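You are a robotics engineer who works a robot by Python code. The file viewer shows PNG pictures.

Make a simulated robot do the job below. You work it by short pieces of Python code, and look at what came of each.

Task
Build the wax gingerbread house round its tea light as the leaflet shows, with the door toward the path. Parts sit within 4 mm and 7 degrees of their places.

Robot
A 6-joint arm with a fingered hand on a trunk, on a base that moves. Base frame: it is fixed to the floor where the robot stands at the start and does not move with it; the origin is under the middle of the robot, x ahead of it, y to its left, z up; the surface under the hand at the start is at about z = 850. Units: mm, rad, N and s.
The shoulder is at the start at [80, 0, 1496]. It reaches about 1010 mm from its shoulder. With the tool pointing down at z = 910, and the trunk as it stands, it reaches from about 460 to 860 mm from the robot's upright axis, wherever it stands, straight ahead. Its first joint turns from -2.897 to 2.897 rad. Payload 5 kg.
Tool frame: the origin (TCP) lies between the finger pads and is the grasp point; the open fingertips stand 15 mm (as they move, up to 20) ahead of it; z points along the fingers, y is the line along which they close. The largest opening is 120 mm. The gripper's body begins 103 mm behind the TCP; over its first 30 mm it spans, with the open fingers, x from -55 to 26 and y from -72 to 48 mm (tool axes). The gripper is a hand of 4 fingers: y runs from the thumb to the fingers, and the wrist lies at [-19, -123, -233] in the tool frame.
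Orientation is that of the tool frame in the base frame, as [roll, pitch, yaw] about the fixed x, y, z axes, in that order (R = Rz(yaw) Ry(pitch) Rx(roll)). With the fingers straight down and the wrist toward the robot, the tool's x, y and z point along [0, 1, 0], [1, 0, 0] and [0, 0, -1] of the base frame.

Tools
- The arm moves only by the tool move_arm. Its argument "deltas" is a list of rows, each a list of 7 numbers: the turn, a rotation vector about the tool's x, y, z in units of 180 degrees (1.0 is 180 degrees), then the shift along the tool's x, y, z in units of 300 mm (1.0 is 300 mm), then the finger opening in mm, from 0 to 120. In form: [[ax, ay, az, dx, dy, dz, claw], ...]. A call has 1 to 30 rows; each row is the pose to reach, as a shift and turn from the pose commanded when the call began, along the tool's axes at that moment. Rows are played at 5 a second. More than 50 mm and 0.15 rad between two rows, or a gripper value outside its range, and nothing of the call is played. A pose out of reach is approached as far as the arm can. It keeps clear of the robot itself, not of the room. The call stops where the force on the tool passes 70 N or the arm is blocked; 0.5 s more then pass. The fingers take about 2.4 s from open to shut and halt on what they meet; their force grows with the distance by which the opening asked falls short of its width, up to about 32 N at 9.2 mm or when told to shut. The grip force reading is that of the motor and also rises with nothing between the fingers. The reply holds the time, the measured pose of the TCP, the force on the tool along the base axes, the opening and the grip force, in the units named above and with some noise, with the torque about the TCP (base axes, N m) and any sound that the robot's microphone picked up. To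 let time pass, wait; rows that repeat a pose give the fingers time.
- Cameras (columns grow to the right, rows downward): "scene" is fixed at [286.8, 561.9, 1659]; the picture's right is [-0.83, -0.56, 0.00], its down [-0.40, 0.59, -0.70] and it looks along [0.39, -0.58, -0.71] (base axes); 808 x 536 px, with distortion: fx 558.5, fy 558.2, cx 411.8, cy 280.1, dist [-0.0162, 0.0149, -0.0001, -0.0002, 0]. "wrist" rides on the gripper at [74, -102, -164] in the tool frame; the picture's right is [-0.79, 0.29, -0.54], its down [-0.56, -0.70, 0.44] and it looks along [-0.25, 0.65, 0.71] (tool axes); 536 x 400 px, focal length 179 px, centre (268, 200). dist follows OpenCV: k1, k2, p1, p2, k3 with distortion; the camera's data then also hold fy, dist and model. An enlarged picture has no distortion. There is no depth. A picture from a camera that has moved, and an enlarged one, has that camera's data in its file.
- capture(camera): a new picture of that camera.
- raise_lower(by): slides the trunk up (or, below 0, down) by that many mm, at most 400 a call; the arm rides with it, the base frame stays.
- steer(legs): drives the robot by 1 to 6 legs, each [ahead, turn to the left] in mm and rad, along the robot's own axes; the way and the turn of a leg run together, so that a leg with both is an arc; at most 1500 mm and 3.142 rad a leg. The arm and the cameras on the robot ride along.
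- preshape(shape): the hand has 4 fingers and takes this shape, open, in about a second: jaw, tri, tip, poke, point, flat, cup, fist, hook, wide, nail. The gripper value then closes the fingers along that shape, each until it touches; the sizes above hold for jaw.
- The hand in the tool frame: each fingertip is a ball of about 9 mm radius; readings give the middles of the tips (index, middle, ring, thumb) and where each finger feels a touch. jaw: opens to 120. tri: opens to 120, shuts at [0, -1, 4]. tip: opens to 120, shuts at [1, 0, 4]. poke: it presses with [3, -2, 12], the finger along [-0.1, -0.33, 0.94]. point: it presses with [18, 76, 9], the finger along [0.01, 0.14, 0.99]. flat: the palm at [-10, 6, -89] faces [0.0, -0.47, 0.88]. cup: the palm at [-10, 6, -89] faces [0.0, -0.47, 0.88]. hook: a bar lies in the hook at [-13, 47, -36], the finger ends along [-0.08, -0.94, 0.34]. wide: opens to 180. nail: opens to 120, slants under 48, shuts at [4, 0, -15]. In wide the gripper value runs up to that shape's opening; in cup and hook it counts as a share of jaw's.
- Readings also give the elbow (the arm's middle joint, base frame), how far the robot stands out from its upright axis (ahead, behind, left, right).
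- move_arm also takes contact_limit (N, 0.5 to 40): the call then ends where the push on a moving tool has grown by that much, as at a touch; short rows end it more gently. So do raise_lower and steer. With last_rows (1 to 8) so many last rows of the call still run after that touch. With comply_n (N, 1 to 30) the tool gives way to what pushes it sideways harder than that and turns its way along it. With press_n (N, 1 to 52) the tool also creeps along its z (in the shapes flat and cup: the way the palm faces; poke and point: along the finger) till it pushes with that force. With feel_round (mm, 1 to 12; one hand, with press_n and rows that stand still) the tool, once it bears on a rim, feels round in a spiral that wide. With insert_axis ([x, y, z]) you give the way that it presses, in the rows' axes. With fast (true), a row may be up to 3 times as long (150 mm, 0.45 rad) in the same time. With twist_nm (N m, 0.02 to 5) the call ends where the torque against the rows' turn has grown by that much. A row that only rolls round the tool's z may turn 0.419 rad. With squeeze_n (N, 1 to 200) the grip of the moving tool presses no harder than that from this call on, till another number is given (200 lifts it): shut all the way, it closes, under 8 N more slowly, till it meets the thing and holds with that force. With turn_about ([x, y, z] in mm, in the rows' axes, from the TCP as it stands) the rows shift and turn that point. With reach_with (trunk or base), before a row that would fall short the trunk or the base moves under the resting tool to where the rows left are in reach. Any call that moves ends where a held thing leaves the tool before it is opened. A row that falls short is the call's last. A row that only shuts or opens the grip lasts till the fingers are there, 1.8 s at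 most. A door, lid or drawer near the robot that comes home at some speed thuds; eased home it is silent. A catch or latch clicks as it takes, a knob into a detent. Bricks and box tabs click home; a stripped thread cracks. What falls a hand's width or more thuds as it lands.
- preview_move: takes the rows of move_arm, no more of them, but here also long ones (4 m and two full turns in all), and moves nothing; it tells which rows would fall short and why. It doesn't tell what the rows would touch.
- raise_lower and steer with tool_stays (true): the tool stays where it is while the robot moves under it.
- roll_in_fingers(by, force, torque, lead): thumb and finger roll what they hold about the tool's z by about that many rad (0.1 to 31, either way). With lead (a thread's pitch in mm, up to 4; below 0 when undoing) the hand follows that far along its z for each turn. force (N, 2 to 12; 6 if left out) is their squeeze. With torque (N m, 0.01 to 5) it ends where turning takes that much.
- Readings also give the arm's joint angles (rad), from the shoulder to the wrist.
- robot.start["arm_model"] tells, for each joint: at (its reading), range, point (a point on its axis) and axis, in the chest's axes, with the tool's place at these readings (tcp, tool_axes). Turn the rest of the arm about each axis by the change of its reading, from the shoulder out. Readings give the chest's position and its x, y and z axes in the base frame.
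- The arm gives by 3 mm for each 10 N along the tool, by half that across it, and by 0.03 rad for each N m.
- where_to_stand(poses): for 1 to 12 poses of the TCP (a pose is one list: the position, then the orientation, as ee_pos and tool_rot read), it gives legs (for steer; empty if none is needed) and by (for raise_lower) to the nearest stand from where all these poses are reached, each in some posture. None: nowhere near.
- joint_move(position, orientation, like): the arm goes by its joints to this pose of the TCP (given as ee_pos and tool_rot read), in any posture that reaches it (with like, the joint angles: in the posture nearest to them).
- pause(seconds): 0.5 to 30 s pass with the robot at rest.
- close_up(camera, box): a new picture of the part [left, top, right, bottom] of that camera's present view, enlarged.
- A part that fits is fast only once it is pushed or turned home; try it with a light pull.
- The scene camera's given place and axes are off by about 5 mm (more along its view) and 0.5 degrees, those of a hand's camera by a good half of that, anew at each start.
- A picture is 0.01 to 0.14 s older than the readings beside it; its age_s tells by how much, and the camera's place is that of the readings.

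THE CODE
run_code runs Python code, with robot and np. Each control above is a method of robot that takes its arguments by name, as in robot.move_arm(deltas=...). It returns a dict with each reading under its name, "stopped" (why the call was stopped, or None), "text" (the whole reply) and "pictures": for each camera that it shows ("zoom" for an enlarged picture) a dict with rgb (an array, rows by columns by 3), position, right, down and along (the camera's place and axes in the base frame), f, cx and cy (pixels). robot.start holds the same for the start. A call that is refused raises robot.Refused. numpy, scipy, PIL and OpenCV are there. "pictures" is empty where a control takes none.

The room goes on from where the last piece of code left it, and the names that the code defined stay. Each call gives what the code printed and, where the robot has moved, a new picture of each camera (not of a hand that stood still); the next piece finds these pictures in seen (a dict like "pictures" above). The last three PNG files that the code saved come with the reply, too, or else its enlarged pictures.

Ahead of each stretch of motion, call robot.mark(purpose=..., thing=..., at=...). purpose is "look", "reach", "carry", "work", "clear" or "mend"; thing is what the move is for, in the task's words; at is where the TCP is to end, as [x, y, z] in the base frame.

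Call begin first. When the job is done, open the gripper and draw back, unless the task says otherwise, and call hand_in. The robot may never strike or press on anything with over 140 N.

Request:
begin()

```text
The code runs in /workdir/runs/start0.
time_s: 0.0
ee_pos: [499.8, -512.0, 1166.0]
tool_rot: [3.141, -0.001, 1.572]
force: [1.0, 0.5, -0.1]
wrist_torque: [0.0, 0.0, -0.01]
opening: 119.6
grasp_force: 0.1
shape: jaw
fingertips: [[7.9, 68.1, 3.1], [-13.8, 68.5, 5.1], [-36.0, 68.7, 0.3], [0.2, -69.5, 1.9]]
joint angles: [1.061, 0.768, 0.0, 1.433, 0.571, -1.806, -0.812]
elbow: [233.6, -274.8, 1231.5]
trunk travel left (down, up): [-775.0, 65.0]
robot x, y, heading: [-0.6, -2.1, 0.0]
stands out: [591.0, 296.0, 338.0, 586.0]
chest position: [-1.0, -0.5, 1496.0]
chest axes: [[1.0, 0.0, -0.0001], [0.0, 1.0, 0.0002], [0.0001, -0.0002, 1.0]]
at 0 s; pictures: scene, wrist
```

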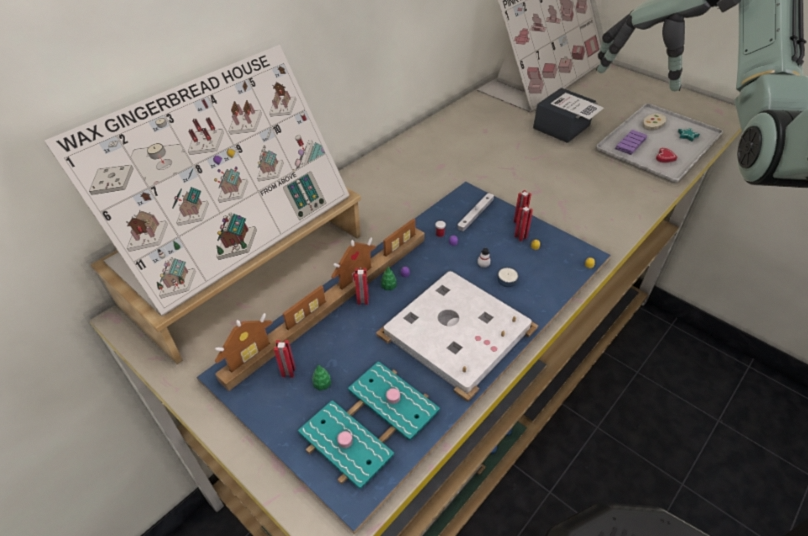

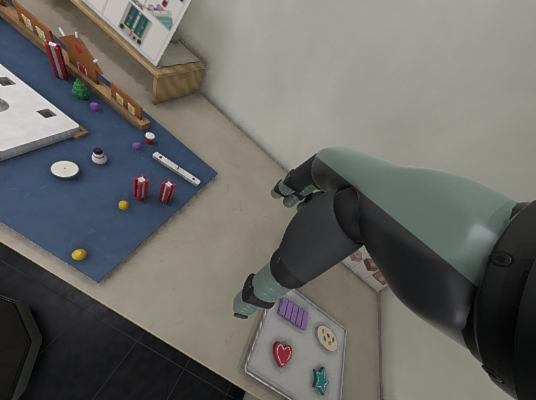

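```python
from PIL import Image
import cv2
def save(p,name):
    Image.fromarray(p['rgb'] if isinstance(p,dict) else p).save(name)
print(robot.start.keys())
print(robot.start['arm_model'])
for k,v in robot.start['pictures'].items():
    print(k,{a:b for a,b in v.items() if a!='rgb'})
r=robot.close_up(camera='scene',box=[40,30,360,320])
print(r['text'])
p=r['pictures']['zoom']; print(p['rgb'].shape,{a:b for a,b in p.items() if a!='rgb'})
save(p,'leaf.png')
```

```text
dict_keys(['stopped', 'text', 'time_s', 'ee_pos', 'tool_rot', 'force', 'wrist_torque', 'opening', 'grasp_force', 'shape', 'fingertips', 'joint angles', 'elbow', 'trunk travel left (down, up)', 'robot x, y, heading', 'stands out', 'chest position', 'chest axes', 'pictures', 'arm_model'])
{'at': [1.06151, 0.76847, 0.0, 1.43257, 0.5709, -1.80659, -0.81158], 'range': [[-2.86234, 2.86234], [-1.15192, 2.16421], [0.0, 0.0], [0.03491, 2.56563], [-2.86234, 2.86234], [-2.00713, 2.00713], [-3.00197, 3.00197]], 'point': [[79.9, 0.3, 105.1], [79.9, 0.3, 0.1], [121.3, -73.8, -87.7], [231.4, -271.1, -265.7], [285.4, -367.7, -232.8], [376.5, -530.7, -96.6], [418.6, -530.7, -152.5]], 'axis': [[0.0001, -0.0002, -1.0], [-0.8731, -0.4876, 0.0], [0.0, 0.0, 0.0], [-0.8731, -0.4876, 0.0], [0.3939, -0.7052, 0.5895], [-0.5793, -0.6884, -0.4365], [0.6019, -0.0002, -0.7986]], 'slides': [False, False, False, False, False, False, False], 'tcp': [499.4, -511.3, -329.6], 'tool_axes': [[0.0001, 1.0, -0.0002], [1.0, -0.0001, 0.0001], [0.0001, -0.0002, -1.0]]}
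scene {'position': array([ 286.8,  561.9, 1659. ]), 'right': array([-0.827 , -0.5622,  0.    ]), 'down': array([-0.4018,  0.591 , -0.6995]), 'along': array([ 0.3932, -0.5785, -0.7147]), 'f': 558.5, 'cx': 411.8, 'cy': 280.1, 'fy': 558.2, 'dist': array([-0.0162,  0.0149, -0.0001, -0.0002,  0.    ]), 'model': 'radial', 'age_s': 0.022}
wrist {'position': array([ 398.3, -440. , 1329.8]), 'right': array([ 0.2885, -0.7889,  0.5425]), 'down': array([-0.7003, -0.5602, -0.4424]), 'along': array([ 0.653 , -0.2522, -0.7141]), 'f': 179.0, 'cx': 268.0, 'cy': 200.0, 'age_s': 0.044}
1.85 times; it has an f, cx and cy of its own
(539, 808, 3) {'position': array([ 286.8,  561.9, 1659. ]), 'right': array([-0.827 , -0.5622,  0.    ]), 'down': array([-0.4018,  0.591 , -0.6995]), 'along': array([ 0.3932, -0.5785, -0.7147]), 'f': 1032.8, 'cx': 786.3, 'cy': 464.4, 'age_s': 0.022}
at 0 s; pictures: leaf.png
```

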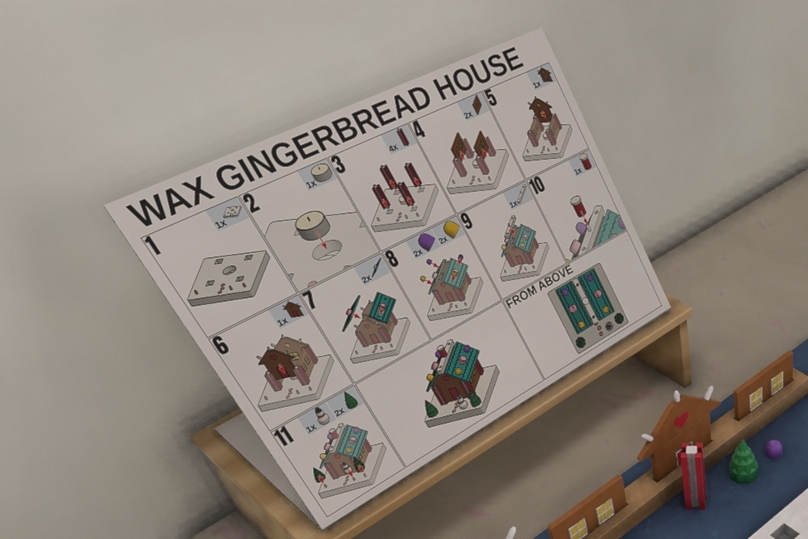

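```python
def zoom(box,cam='scene'):
    r=robot.close_up(camera=cam,box=box)
    return r['pictures']['zoom']
def proj(p,X):
    X=np.atleast_2d(np.array(X,float)); d=X-p['position']
    x=d@p['right']/(d@p['along']); y=d@p['down']/(d@p['along'])
    if 'dist' in p:
        k1,k2,p1,p2,k3=p['dist']; r2=x*x+y*y; s=1+k1*r2+k2*r2**2+k3*r2**3
        x,y=x*s+2*p1*x*y+p2*(r2+2*x*x), y*s+p1*(r2+2*y*y)+2*p2*x*y
    return np.c_[p['cx']+p['f']*x,p['cy']+p.get('fy',p['f'])*y]
def ray(p,u,v):
    x=(u-p['cx'])/p['f']; y=(v-p['cy'])/p.get('fy',p['f'])
    if 'dist' in p:
        x0,y0=x,y
        k1,k2,p1,p2,k3=p['dist']
        for i in range(10):
            r2=x*x+y*y; s=1+k1*r2+k2*r2**2+k3*r2**3
            x=(x0-2*p1*x*y-p2*(r2+2*x*x))/s; y=(y0-p1*(r2+2*y*y)-2*p2*x*y)/s
    d=p['along']+x*p['right']+y*p['down']
    return d/np.linalg.norm(d)
def hit(p,u,v,z):
    d=ray(p,u,v); return p['position']+d*(z-p['position'][2])/d[2]
# mosaic of scene camera at 6x in undistorted coordinates
S0=robot.start['pictures']['scene']
def mosaic(box,sc=6):
    l,t,r,b=box
    W=int((r-l)*sc);H=int((b-t)*sc)
    out=dict(position=S0['position'],right=S0['right'],down=S0['down'],along=S0['along'],f=558.5*sc,cx=(411.8-l)*sc,cy=(280.1-t)*sc)
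    acc=np.zeros((H,W,3));wt=np.zeros((H,W))
    bw,bh=808/sc,536/sc
    nx=max(1,int(np.ceil((r-l-4)/(bw-8))));ny=max(1,int(np.ceil((b-t-4)/(bh-8))))
    for x in np.linspace(l-2,r-bw+2,nx):
        for y in np.linspace(t-2,b-bh+2,ny):
            x=min(max(x,0),808-bw);y=min(max(y,0),536-bh)
            z=zoom([float(x),float(y),float(x+bw),float(y+bh)])
            s=out['f']/z['f']
            M=np.array([[s,0,out['cx']-s*z['cx']],[0,s,out['cy']-s*z['cy']]])
            im=cv2.warpAffine(z['rgb'].astype(np.float32),M,(W,H),flags=cv2.INTER_LINEAR)
            m=np.zeros(z['rgb'].shape[:2],np.float32);m[3:-3,3:-3]=1
            m=cv2.warpAffine(m,M,(W,H))
            acc+=im*m[...,None];wt+=m
    out['rgb']=np.clip(acc/np.maximum(wt,1e-3)[...,None],0,255).astype(np.uint8)
    return out
L=mosaic([40,35,360,325])
print(L['rgb'].shape)
# corners in leaf.png
cs=[(105,205),(544,28),(670,309),(324,529)]
pts=np.float32([proj(L,p['position']+ray(p,*c)*1000)[0] for c in cs])
Hh=cv2.getPerspectiveTransform(pts,np.float32([[0,0],[2400,0],[2400,1750],[0,1750]]))
R=cv2.warpPerspective(L['rgb'],Hh,(2400,1750),flags=cv2.INTER_CUBIC)
save(R,'leafR.png')
save(R[200:1250,:1450],'l1.png');save(R[200:1250,950:],'l2.png');save(R[1150:],'l3.png')
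```

```text
(1740, 1920, 3)
at 0 s; pictures: l1.png, l2.png
```

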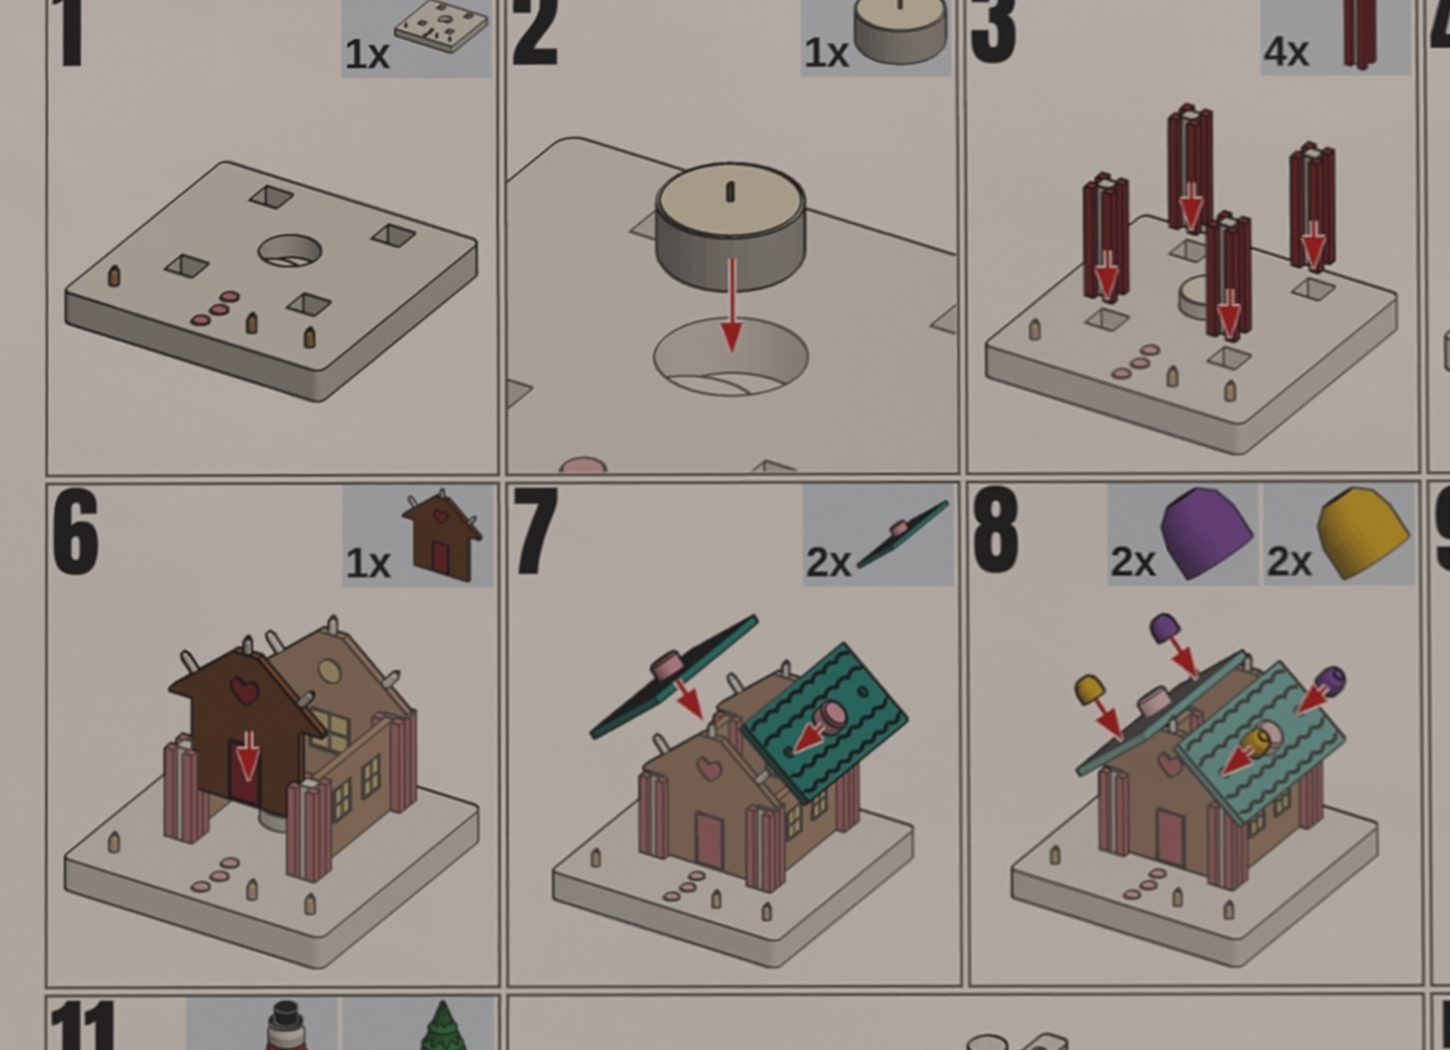

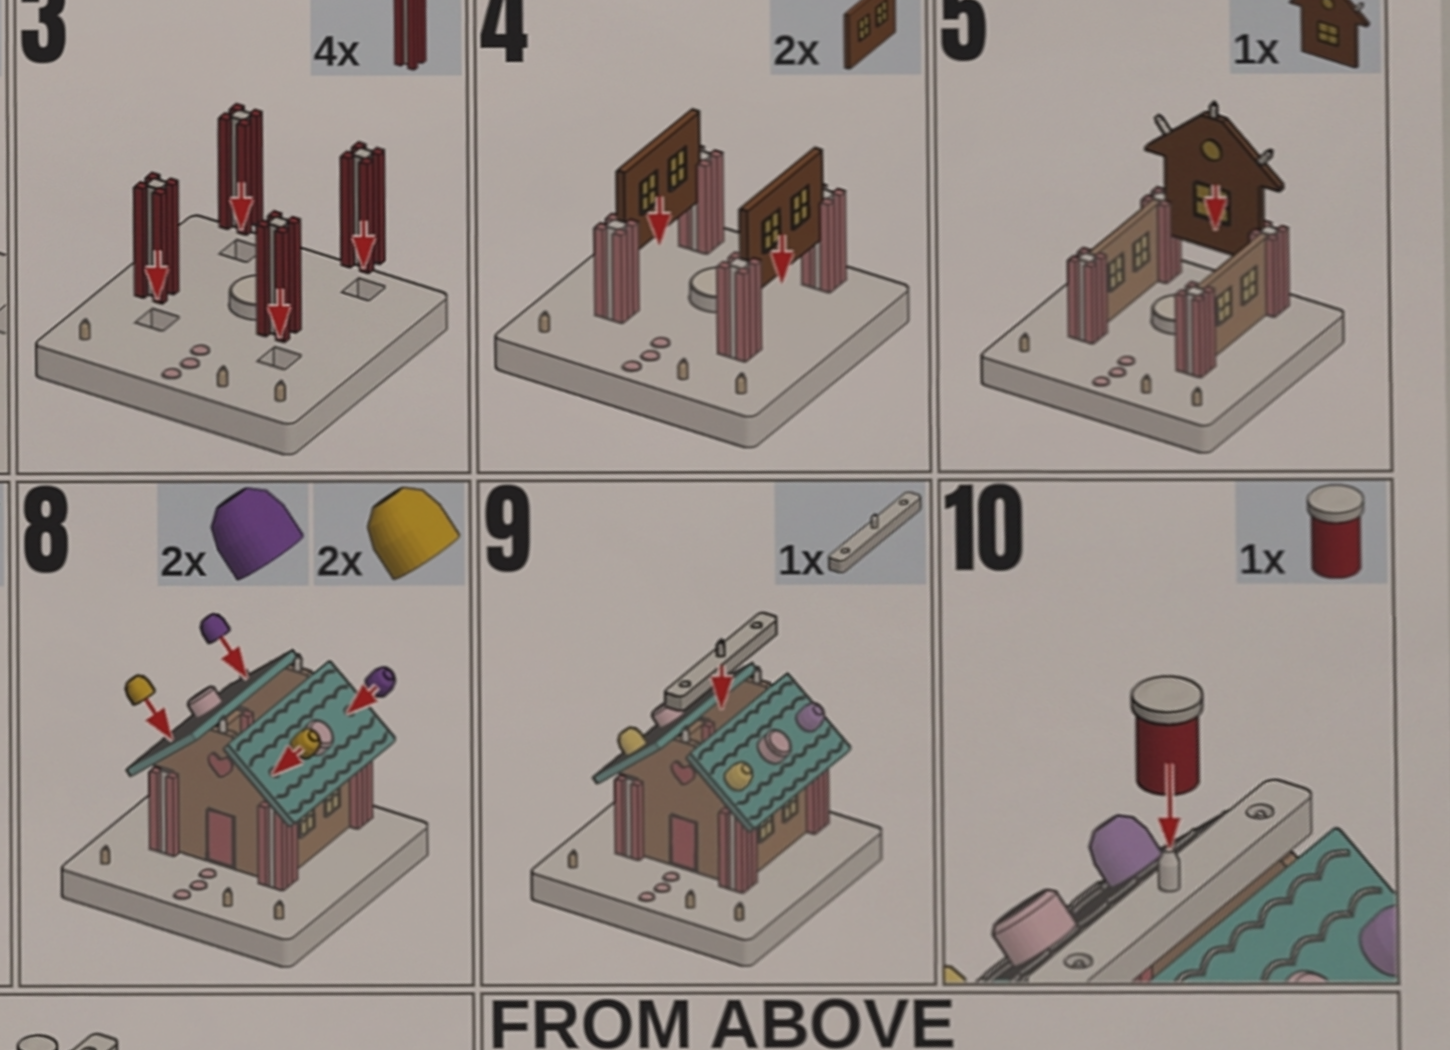

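```python
save(R[1170:,:1450],'l3.png');save(cv2.resize(R[1170:1730,1400:2400],None,fx=1.5,fy=1.5,interpolation=cv2.INTER_CUBIC),'l4.png')
M0=mosaic([190,170,620,536])
print(M0['rgb'].shape)
save(cv2.resize(M0['rgb'],None,fx=0.58,fy=0.58,interpolation=cv2.INTER_AREA),'m0.png')
```

```text
(2196, 2580, 3)
at 0 s; pictures: l3.png, l4.png, m0.png
```

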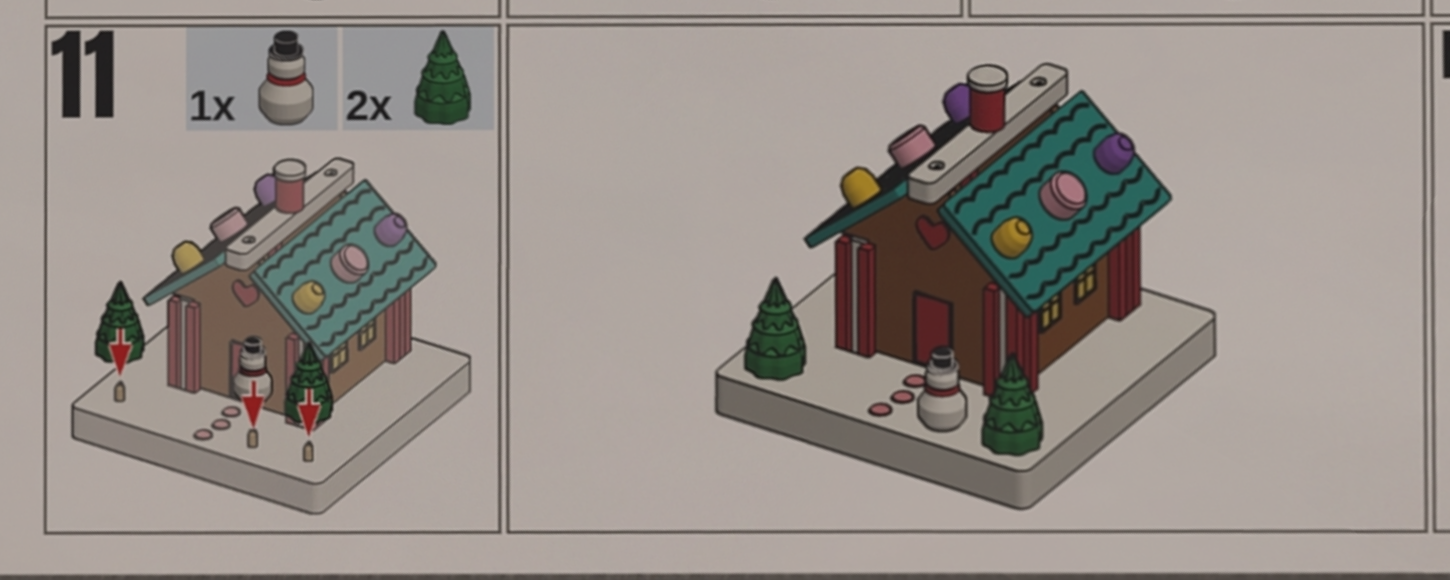

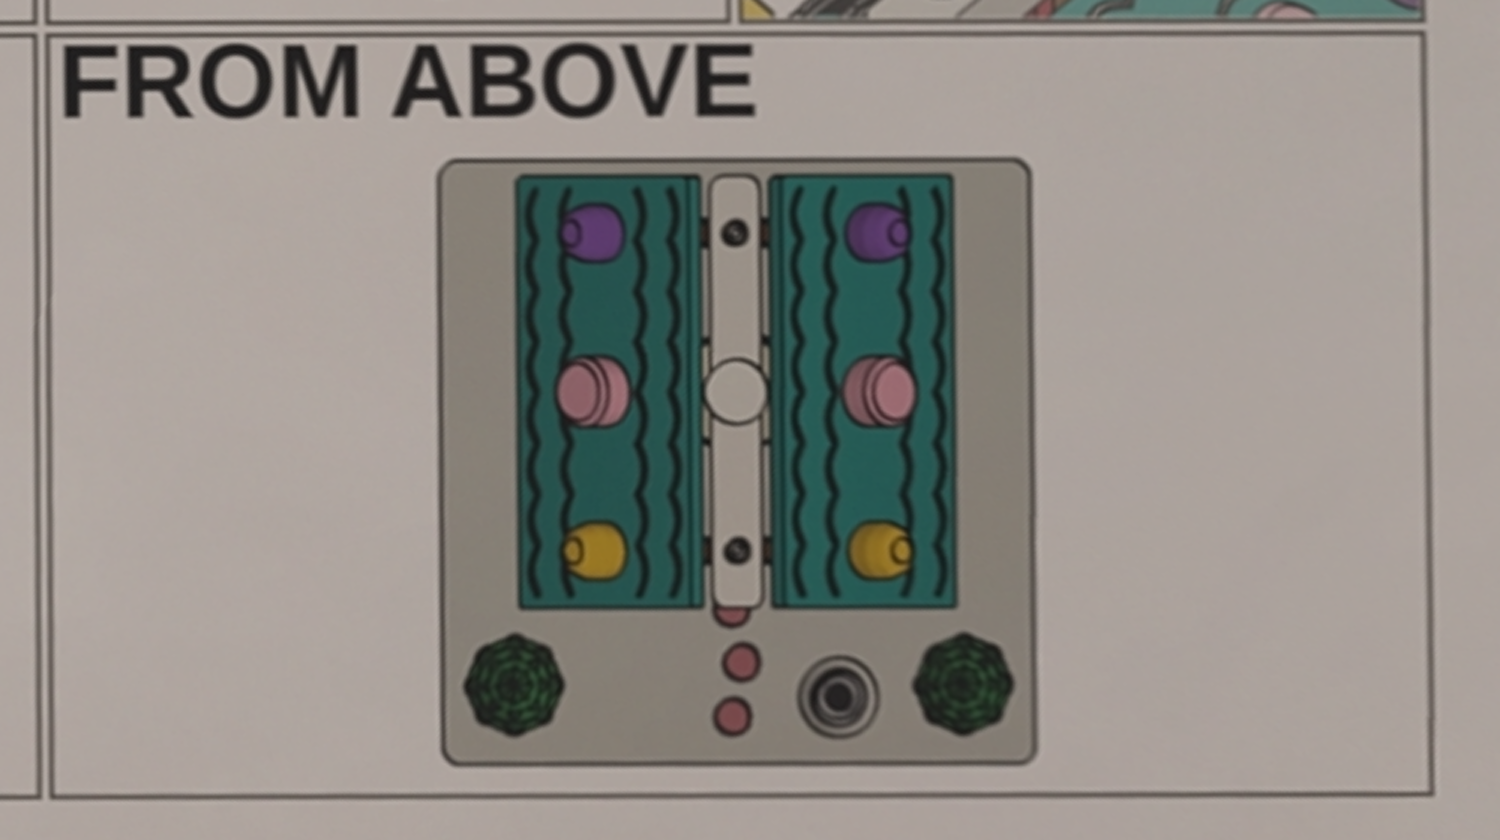

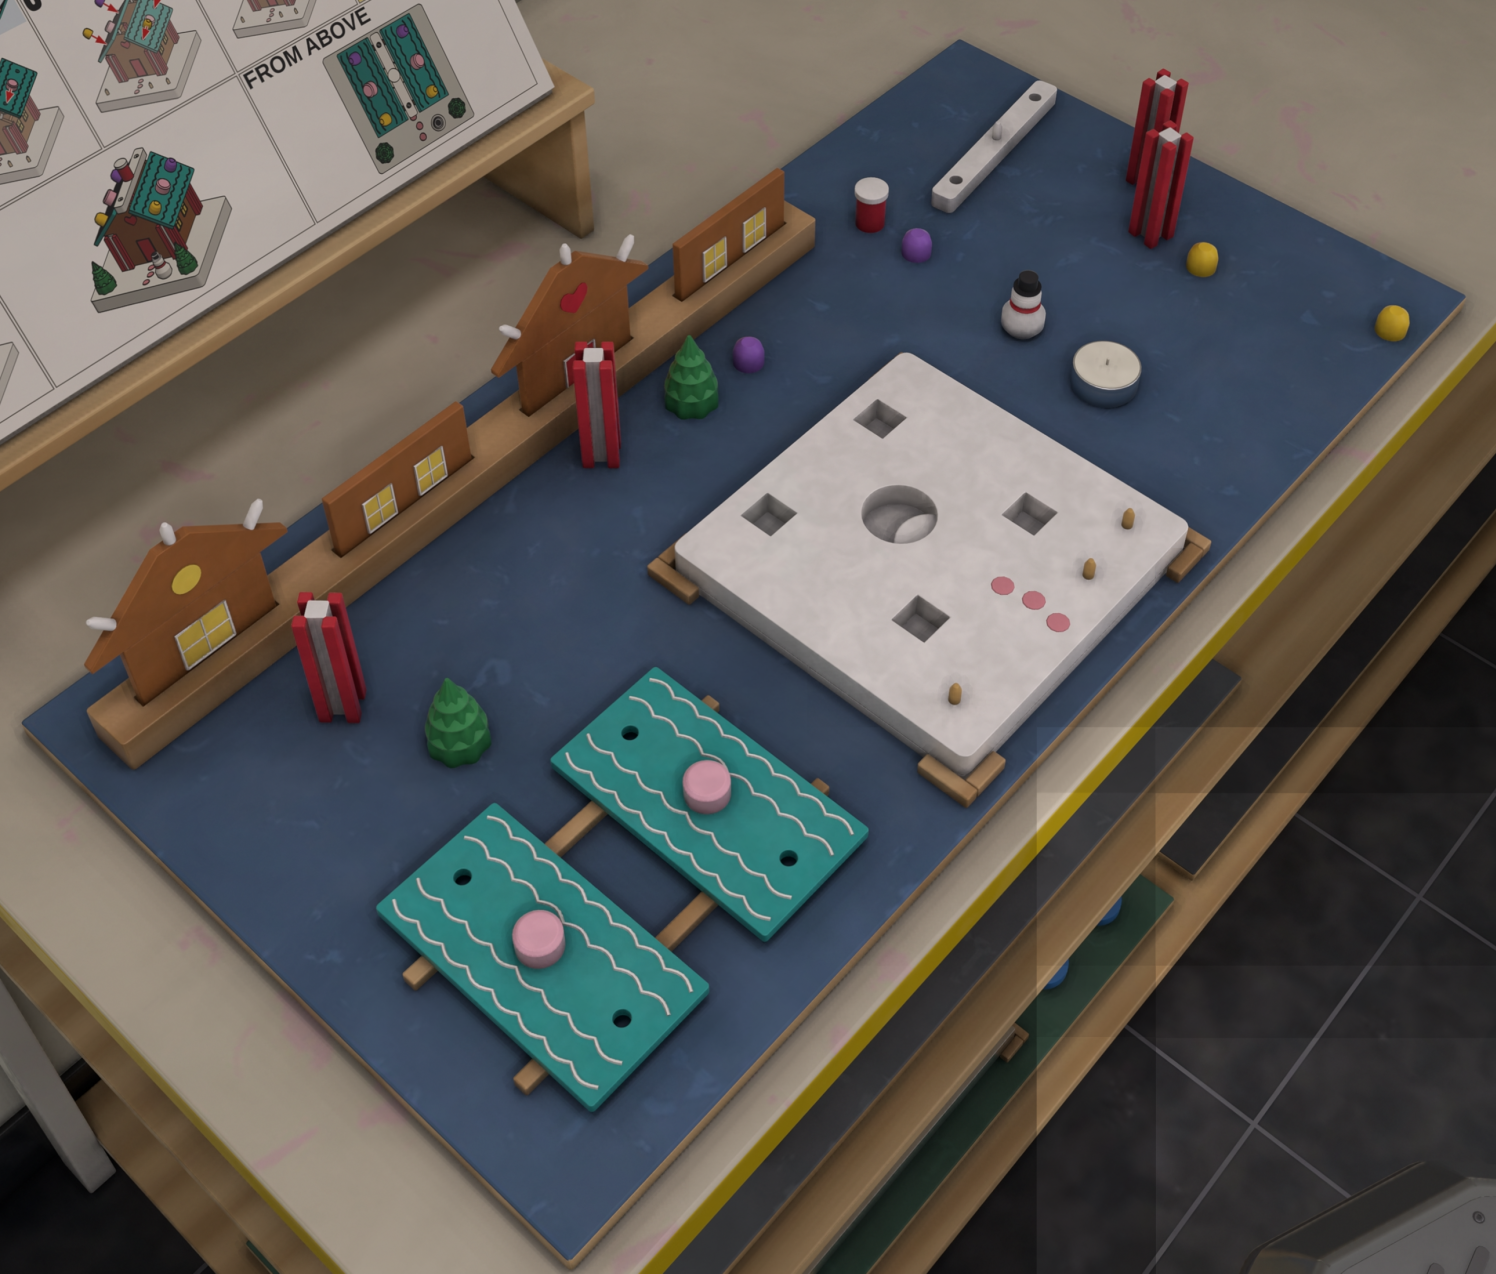

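```python
def crop(p,box,sc=1.0):
    l,t,r,b=[int(round(v)) for v in box]
    H,W=p['rgb'].shape[:2]
    Mx=np.array([[sc,0,-l*sc],[0,sc,-t*sc]],float)
    q={k:v for k,v in p.items() if k!='rgb'}
    q['rgb']=cv2.warpAffine(p['rgb'],Mx,(int((r-l)*sc),int((b-t)*sc)),flags=cv2.INTER_CUBIC)
    q['f']=p['f']*sc;q['cx']=(p['cx']-l)*sc;q['cy']=(p['cy']-t)*sc
    if 'fy' in p:q['fy']=p['fy']*sc
    return q
def show(p,box,name,sc=1.0,step=50,marks=None,gain=1.0):
    q=crop(p,box,sc);im=np.clip(q['rgb']*gain,0,255).astype(np.uint8).copy()
    l,t,r,b=[int(round(v)) for v in box]
    if step:
      for x in range((l//step+1)*step,r,step):
        X=int((x-l)*sc);cv2.line(im,(X,0),(X,8),(255,255,0),1);cv2.putText(im,str(x),(X-16,20),0,0.4,(255,255,0),1)
      for y in range((t//step+1)*step,b,step):
        Y=int((y-t)*sc);cv2.line(im,(0,Y),(8,Y),(255,255,0),1);cv2.putText(im,str(y),(10,Y+4),0,0.4,(255,255,0),1)
    if marks is not None:
        for u,v in marks:
            cv2.drawMarker(im,(int(round((u-l)*sc)),int(round((v-t)*sc))),(0,255,0),cv2.MARKER_CROSS,9,1)
    save(im,name);return q
show(M0,[1100,580,2120,1420],'a.png',1.5,100)
show(M0,[1400,50,2500,750],'b.png',1.35,100)
show(M0,[100,780,900,1380],'c.png',1.8,100)
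```

```text
at 0 s; pictures: a.png, b.png, c.png
```

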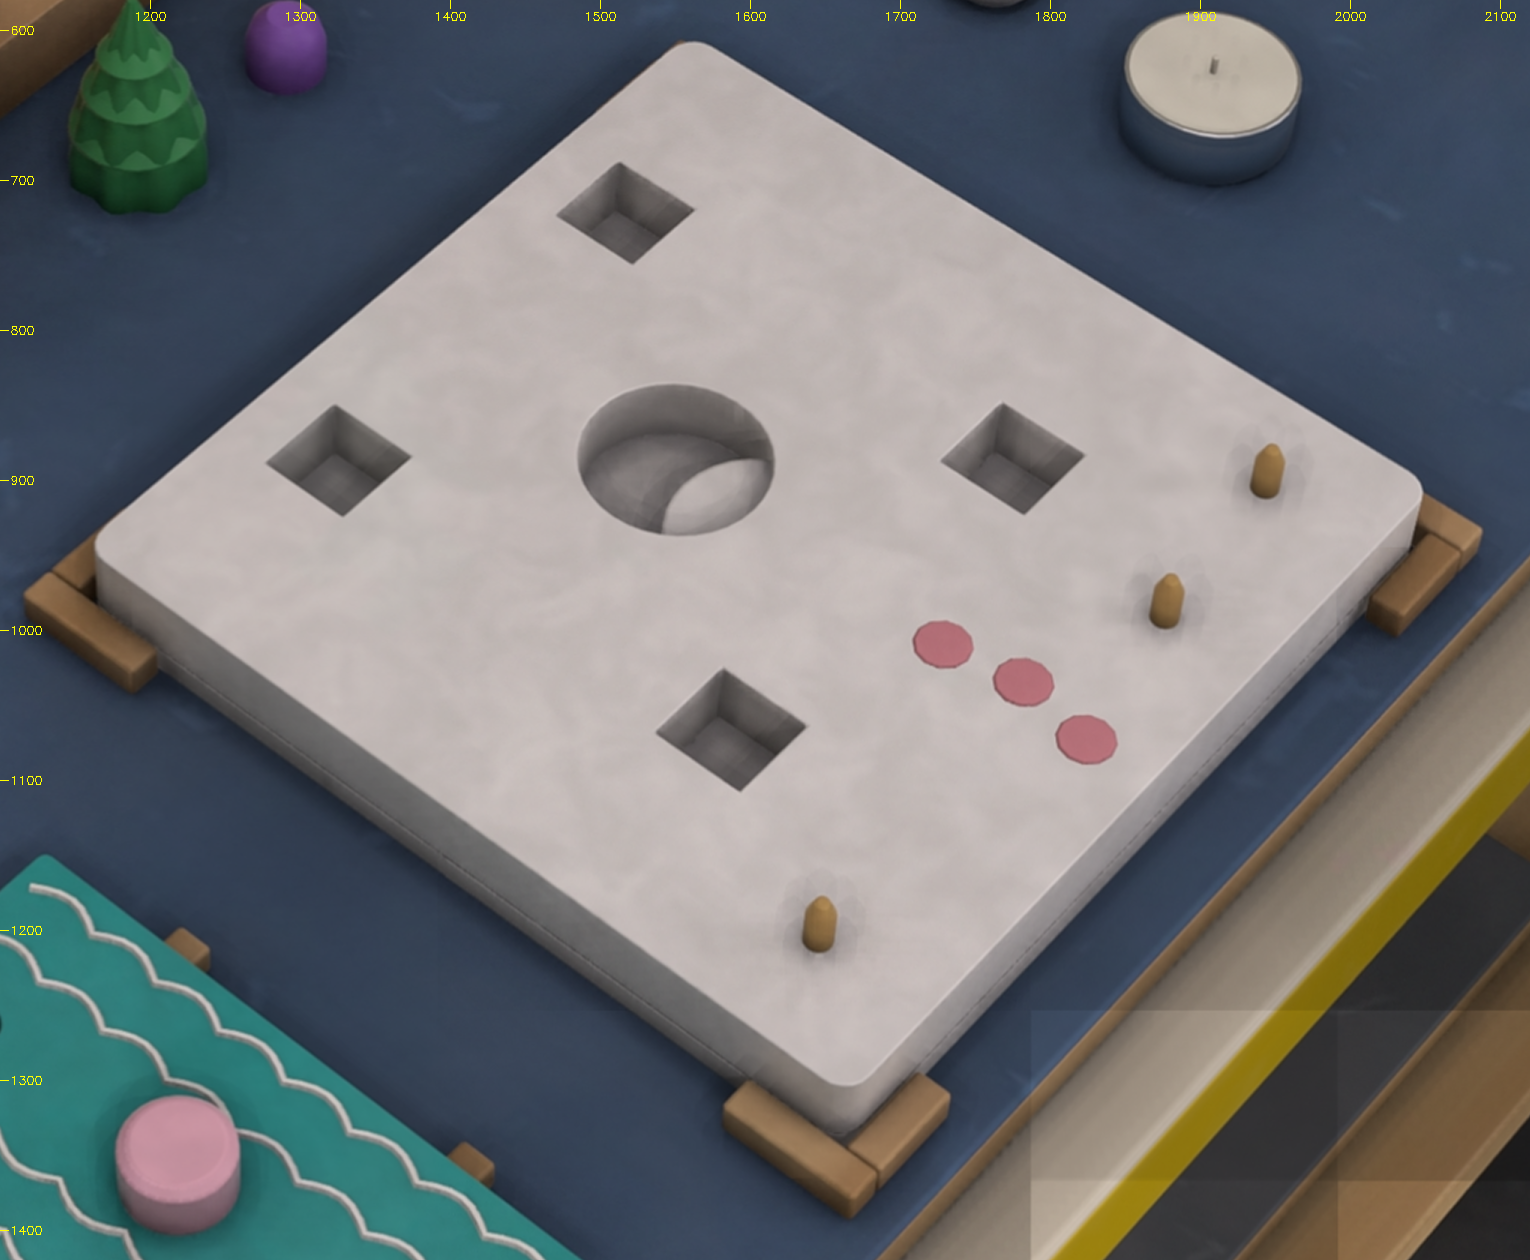

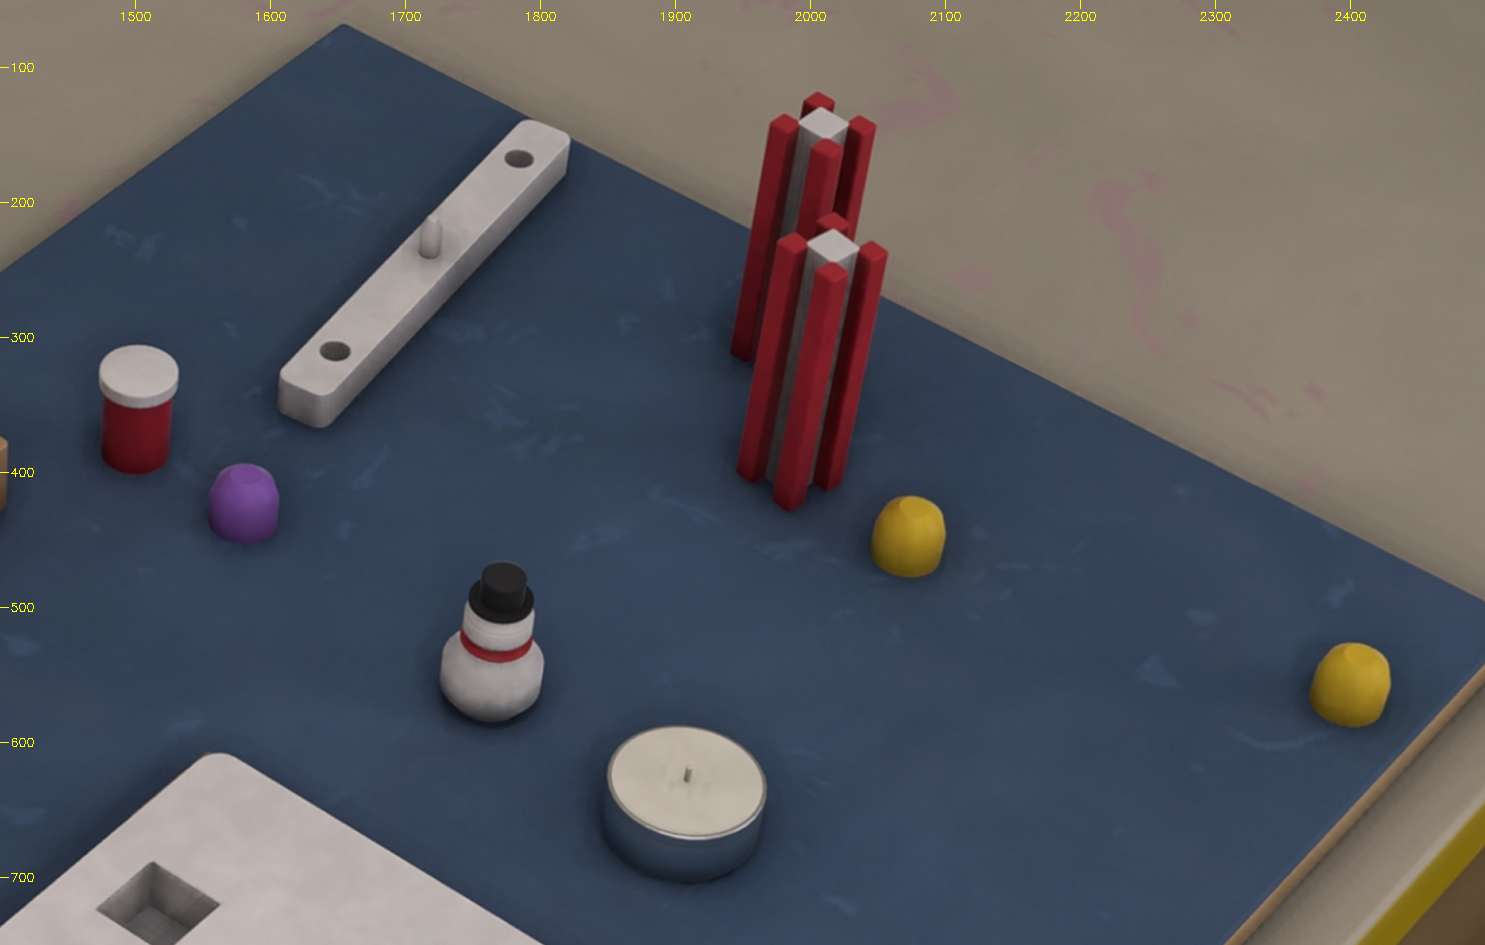

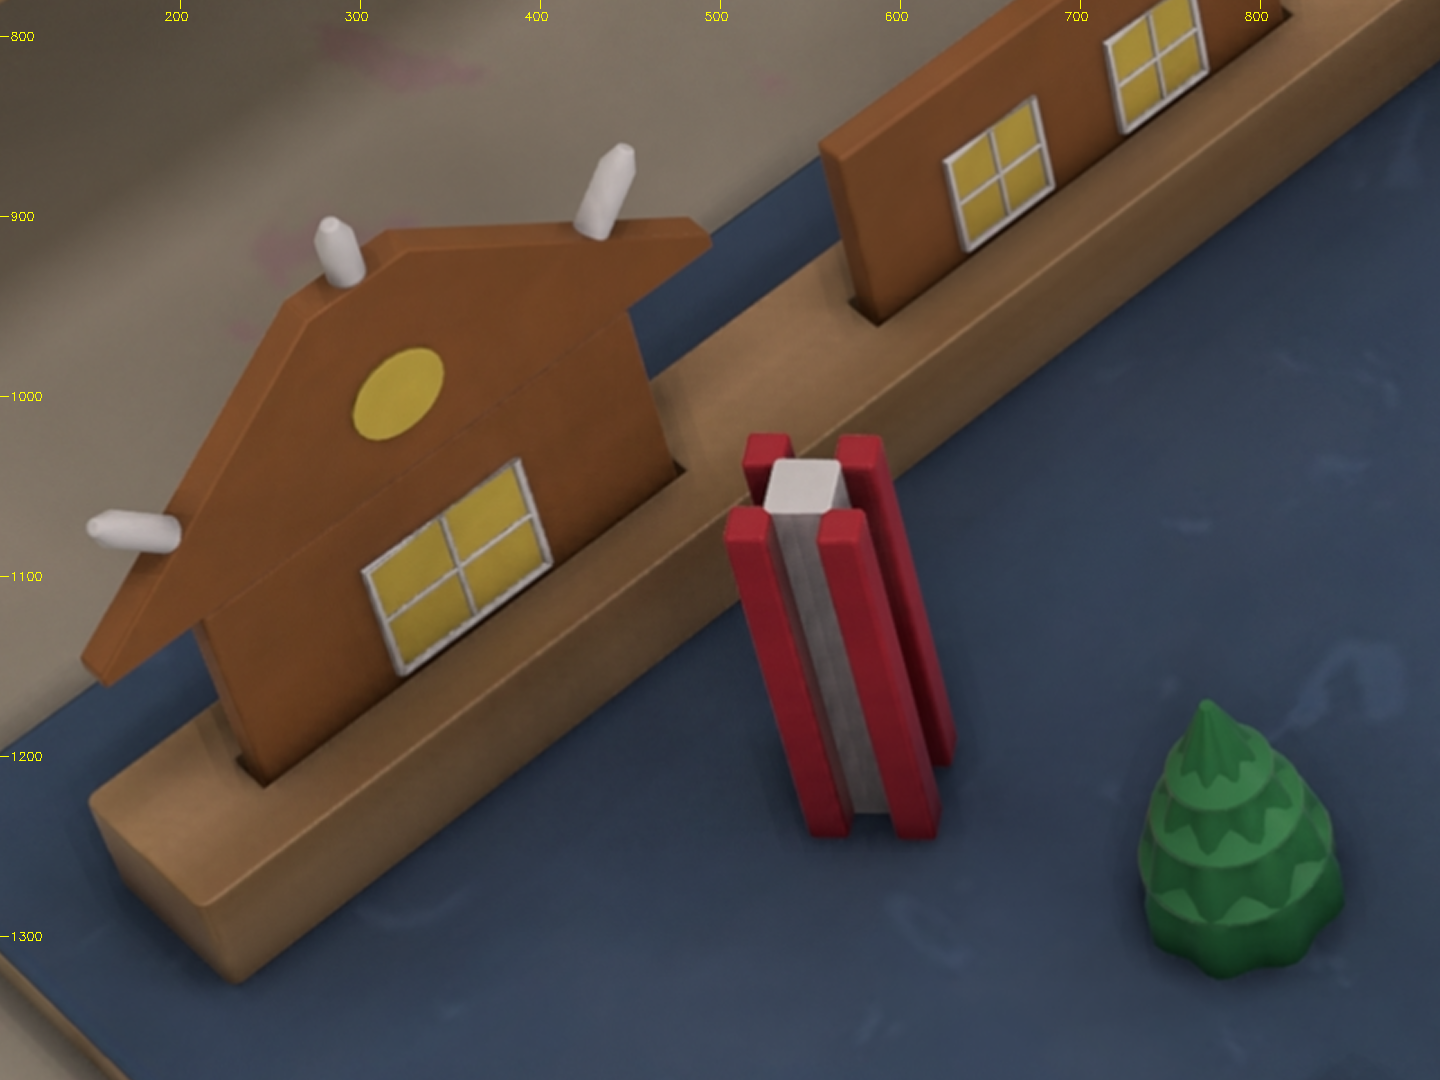

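```python
show(M0,[780,250,1480,850],'a.png',2,100)
show(M0,[620,1120,1540,1950],'b.png',1.55,100)
def wmosaic(box,sc=6):
    l,t,r,b=box
    W=int((r-l)*sc);H=int((b-t)*sc)
    out=None
    acc=np.zeros((H,W,3));wt=np.zeros((H,W))
    bw,bh=536/sc,400/sc
    nx=max(1,int(np.ceil((r-l-6)/(bw-6))));ny=max(1,int(np.ceil((b-t-6)/(bh-6))))
    for x in np.linspace(l,r-bw,nx):
        for y in np.linspace(t,b-bh,ny):
            x=min(max(x,0),536-bw);y=min(max(y,0),400-bh)
            z=zoom([float(x),float(y),float(x+bw),float(y+bh)],'wrist')
            if out is None:
                out=dict(position=z['position'],right=z['right'],down=z['down'],along=z['along'],f=179*sc,cx=(268-l)*sc,cy=(200-t)*sc);allp=[]
            allp.append(np.r_[z['position'],z['right'],z['down'],z['along']])
            s=out['f']/z['f']
            M=np.array([[s,0,out['cx']-s*z['cx']],[0,s,out['cy']-s*z['cy']]])
            im=cv2.warpAffine(z['rgb'].astype(np.float32),M,(W,H),flags=cv2.INTER_LINEAR)
            m=np.zeros(z['rgb'].shape[:2],np.float32);m[2:-2,2:-2]=1
            m=cv2.warpAffine(m,M,(W,H))
            acc+=im*m[...,None];wt+=m
    a=np.mean(allp,0);out['position'],out['right'],out['down'],out['along']=a[:3],a[3:6],a[6:9],a[9:]
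    out['sd']=np.std(allp,0)
    out['rgb']=np.clip(acc/np.maximum(wt,1e-3)[...,None],0,255).astype(np.uint8)
    return out
W0=wmosaic([0,0,230,290])
print(W0['rgb'].shape,{a:b for a,b in W0.items() if a!='rgb'})
show(W0,[0,0,1380,1740],'c.png',0.9,100)
```

```text
(1740, 1380, 3) {'position': array([ 398.3, -440. , 1329.8]), 'right': array([ 0.2885, -0.7889,  0.5425]), 'down': array([-0.7003, -0.5602, -0.4424]), 'along': array([ 0.653 , -0.2522, -0.7141]), 'f': 1074, 'cx': 1608, 'cy': 1200, 'sd': array([1.13686838e-13, 0.00000000e+00, 2.27373675e-13, 0.00000000e+00,
       0.00000000e+00, 2.22044605e-16, 2.22044605e-16, 0.00000000e+00,
       5.55111512e-17, 2.22044605e-16, 1.11022302e-16, 1.11022302e-16])}
at 0 s; pictures: a.png, b.png, c.png
```

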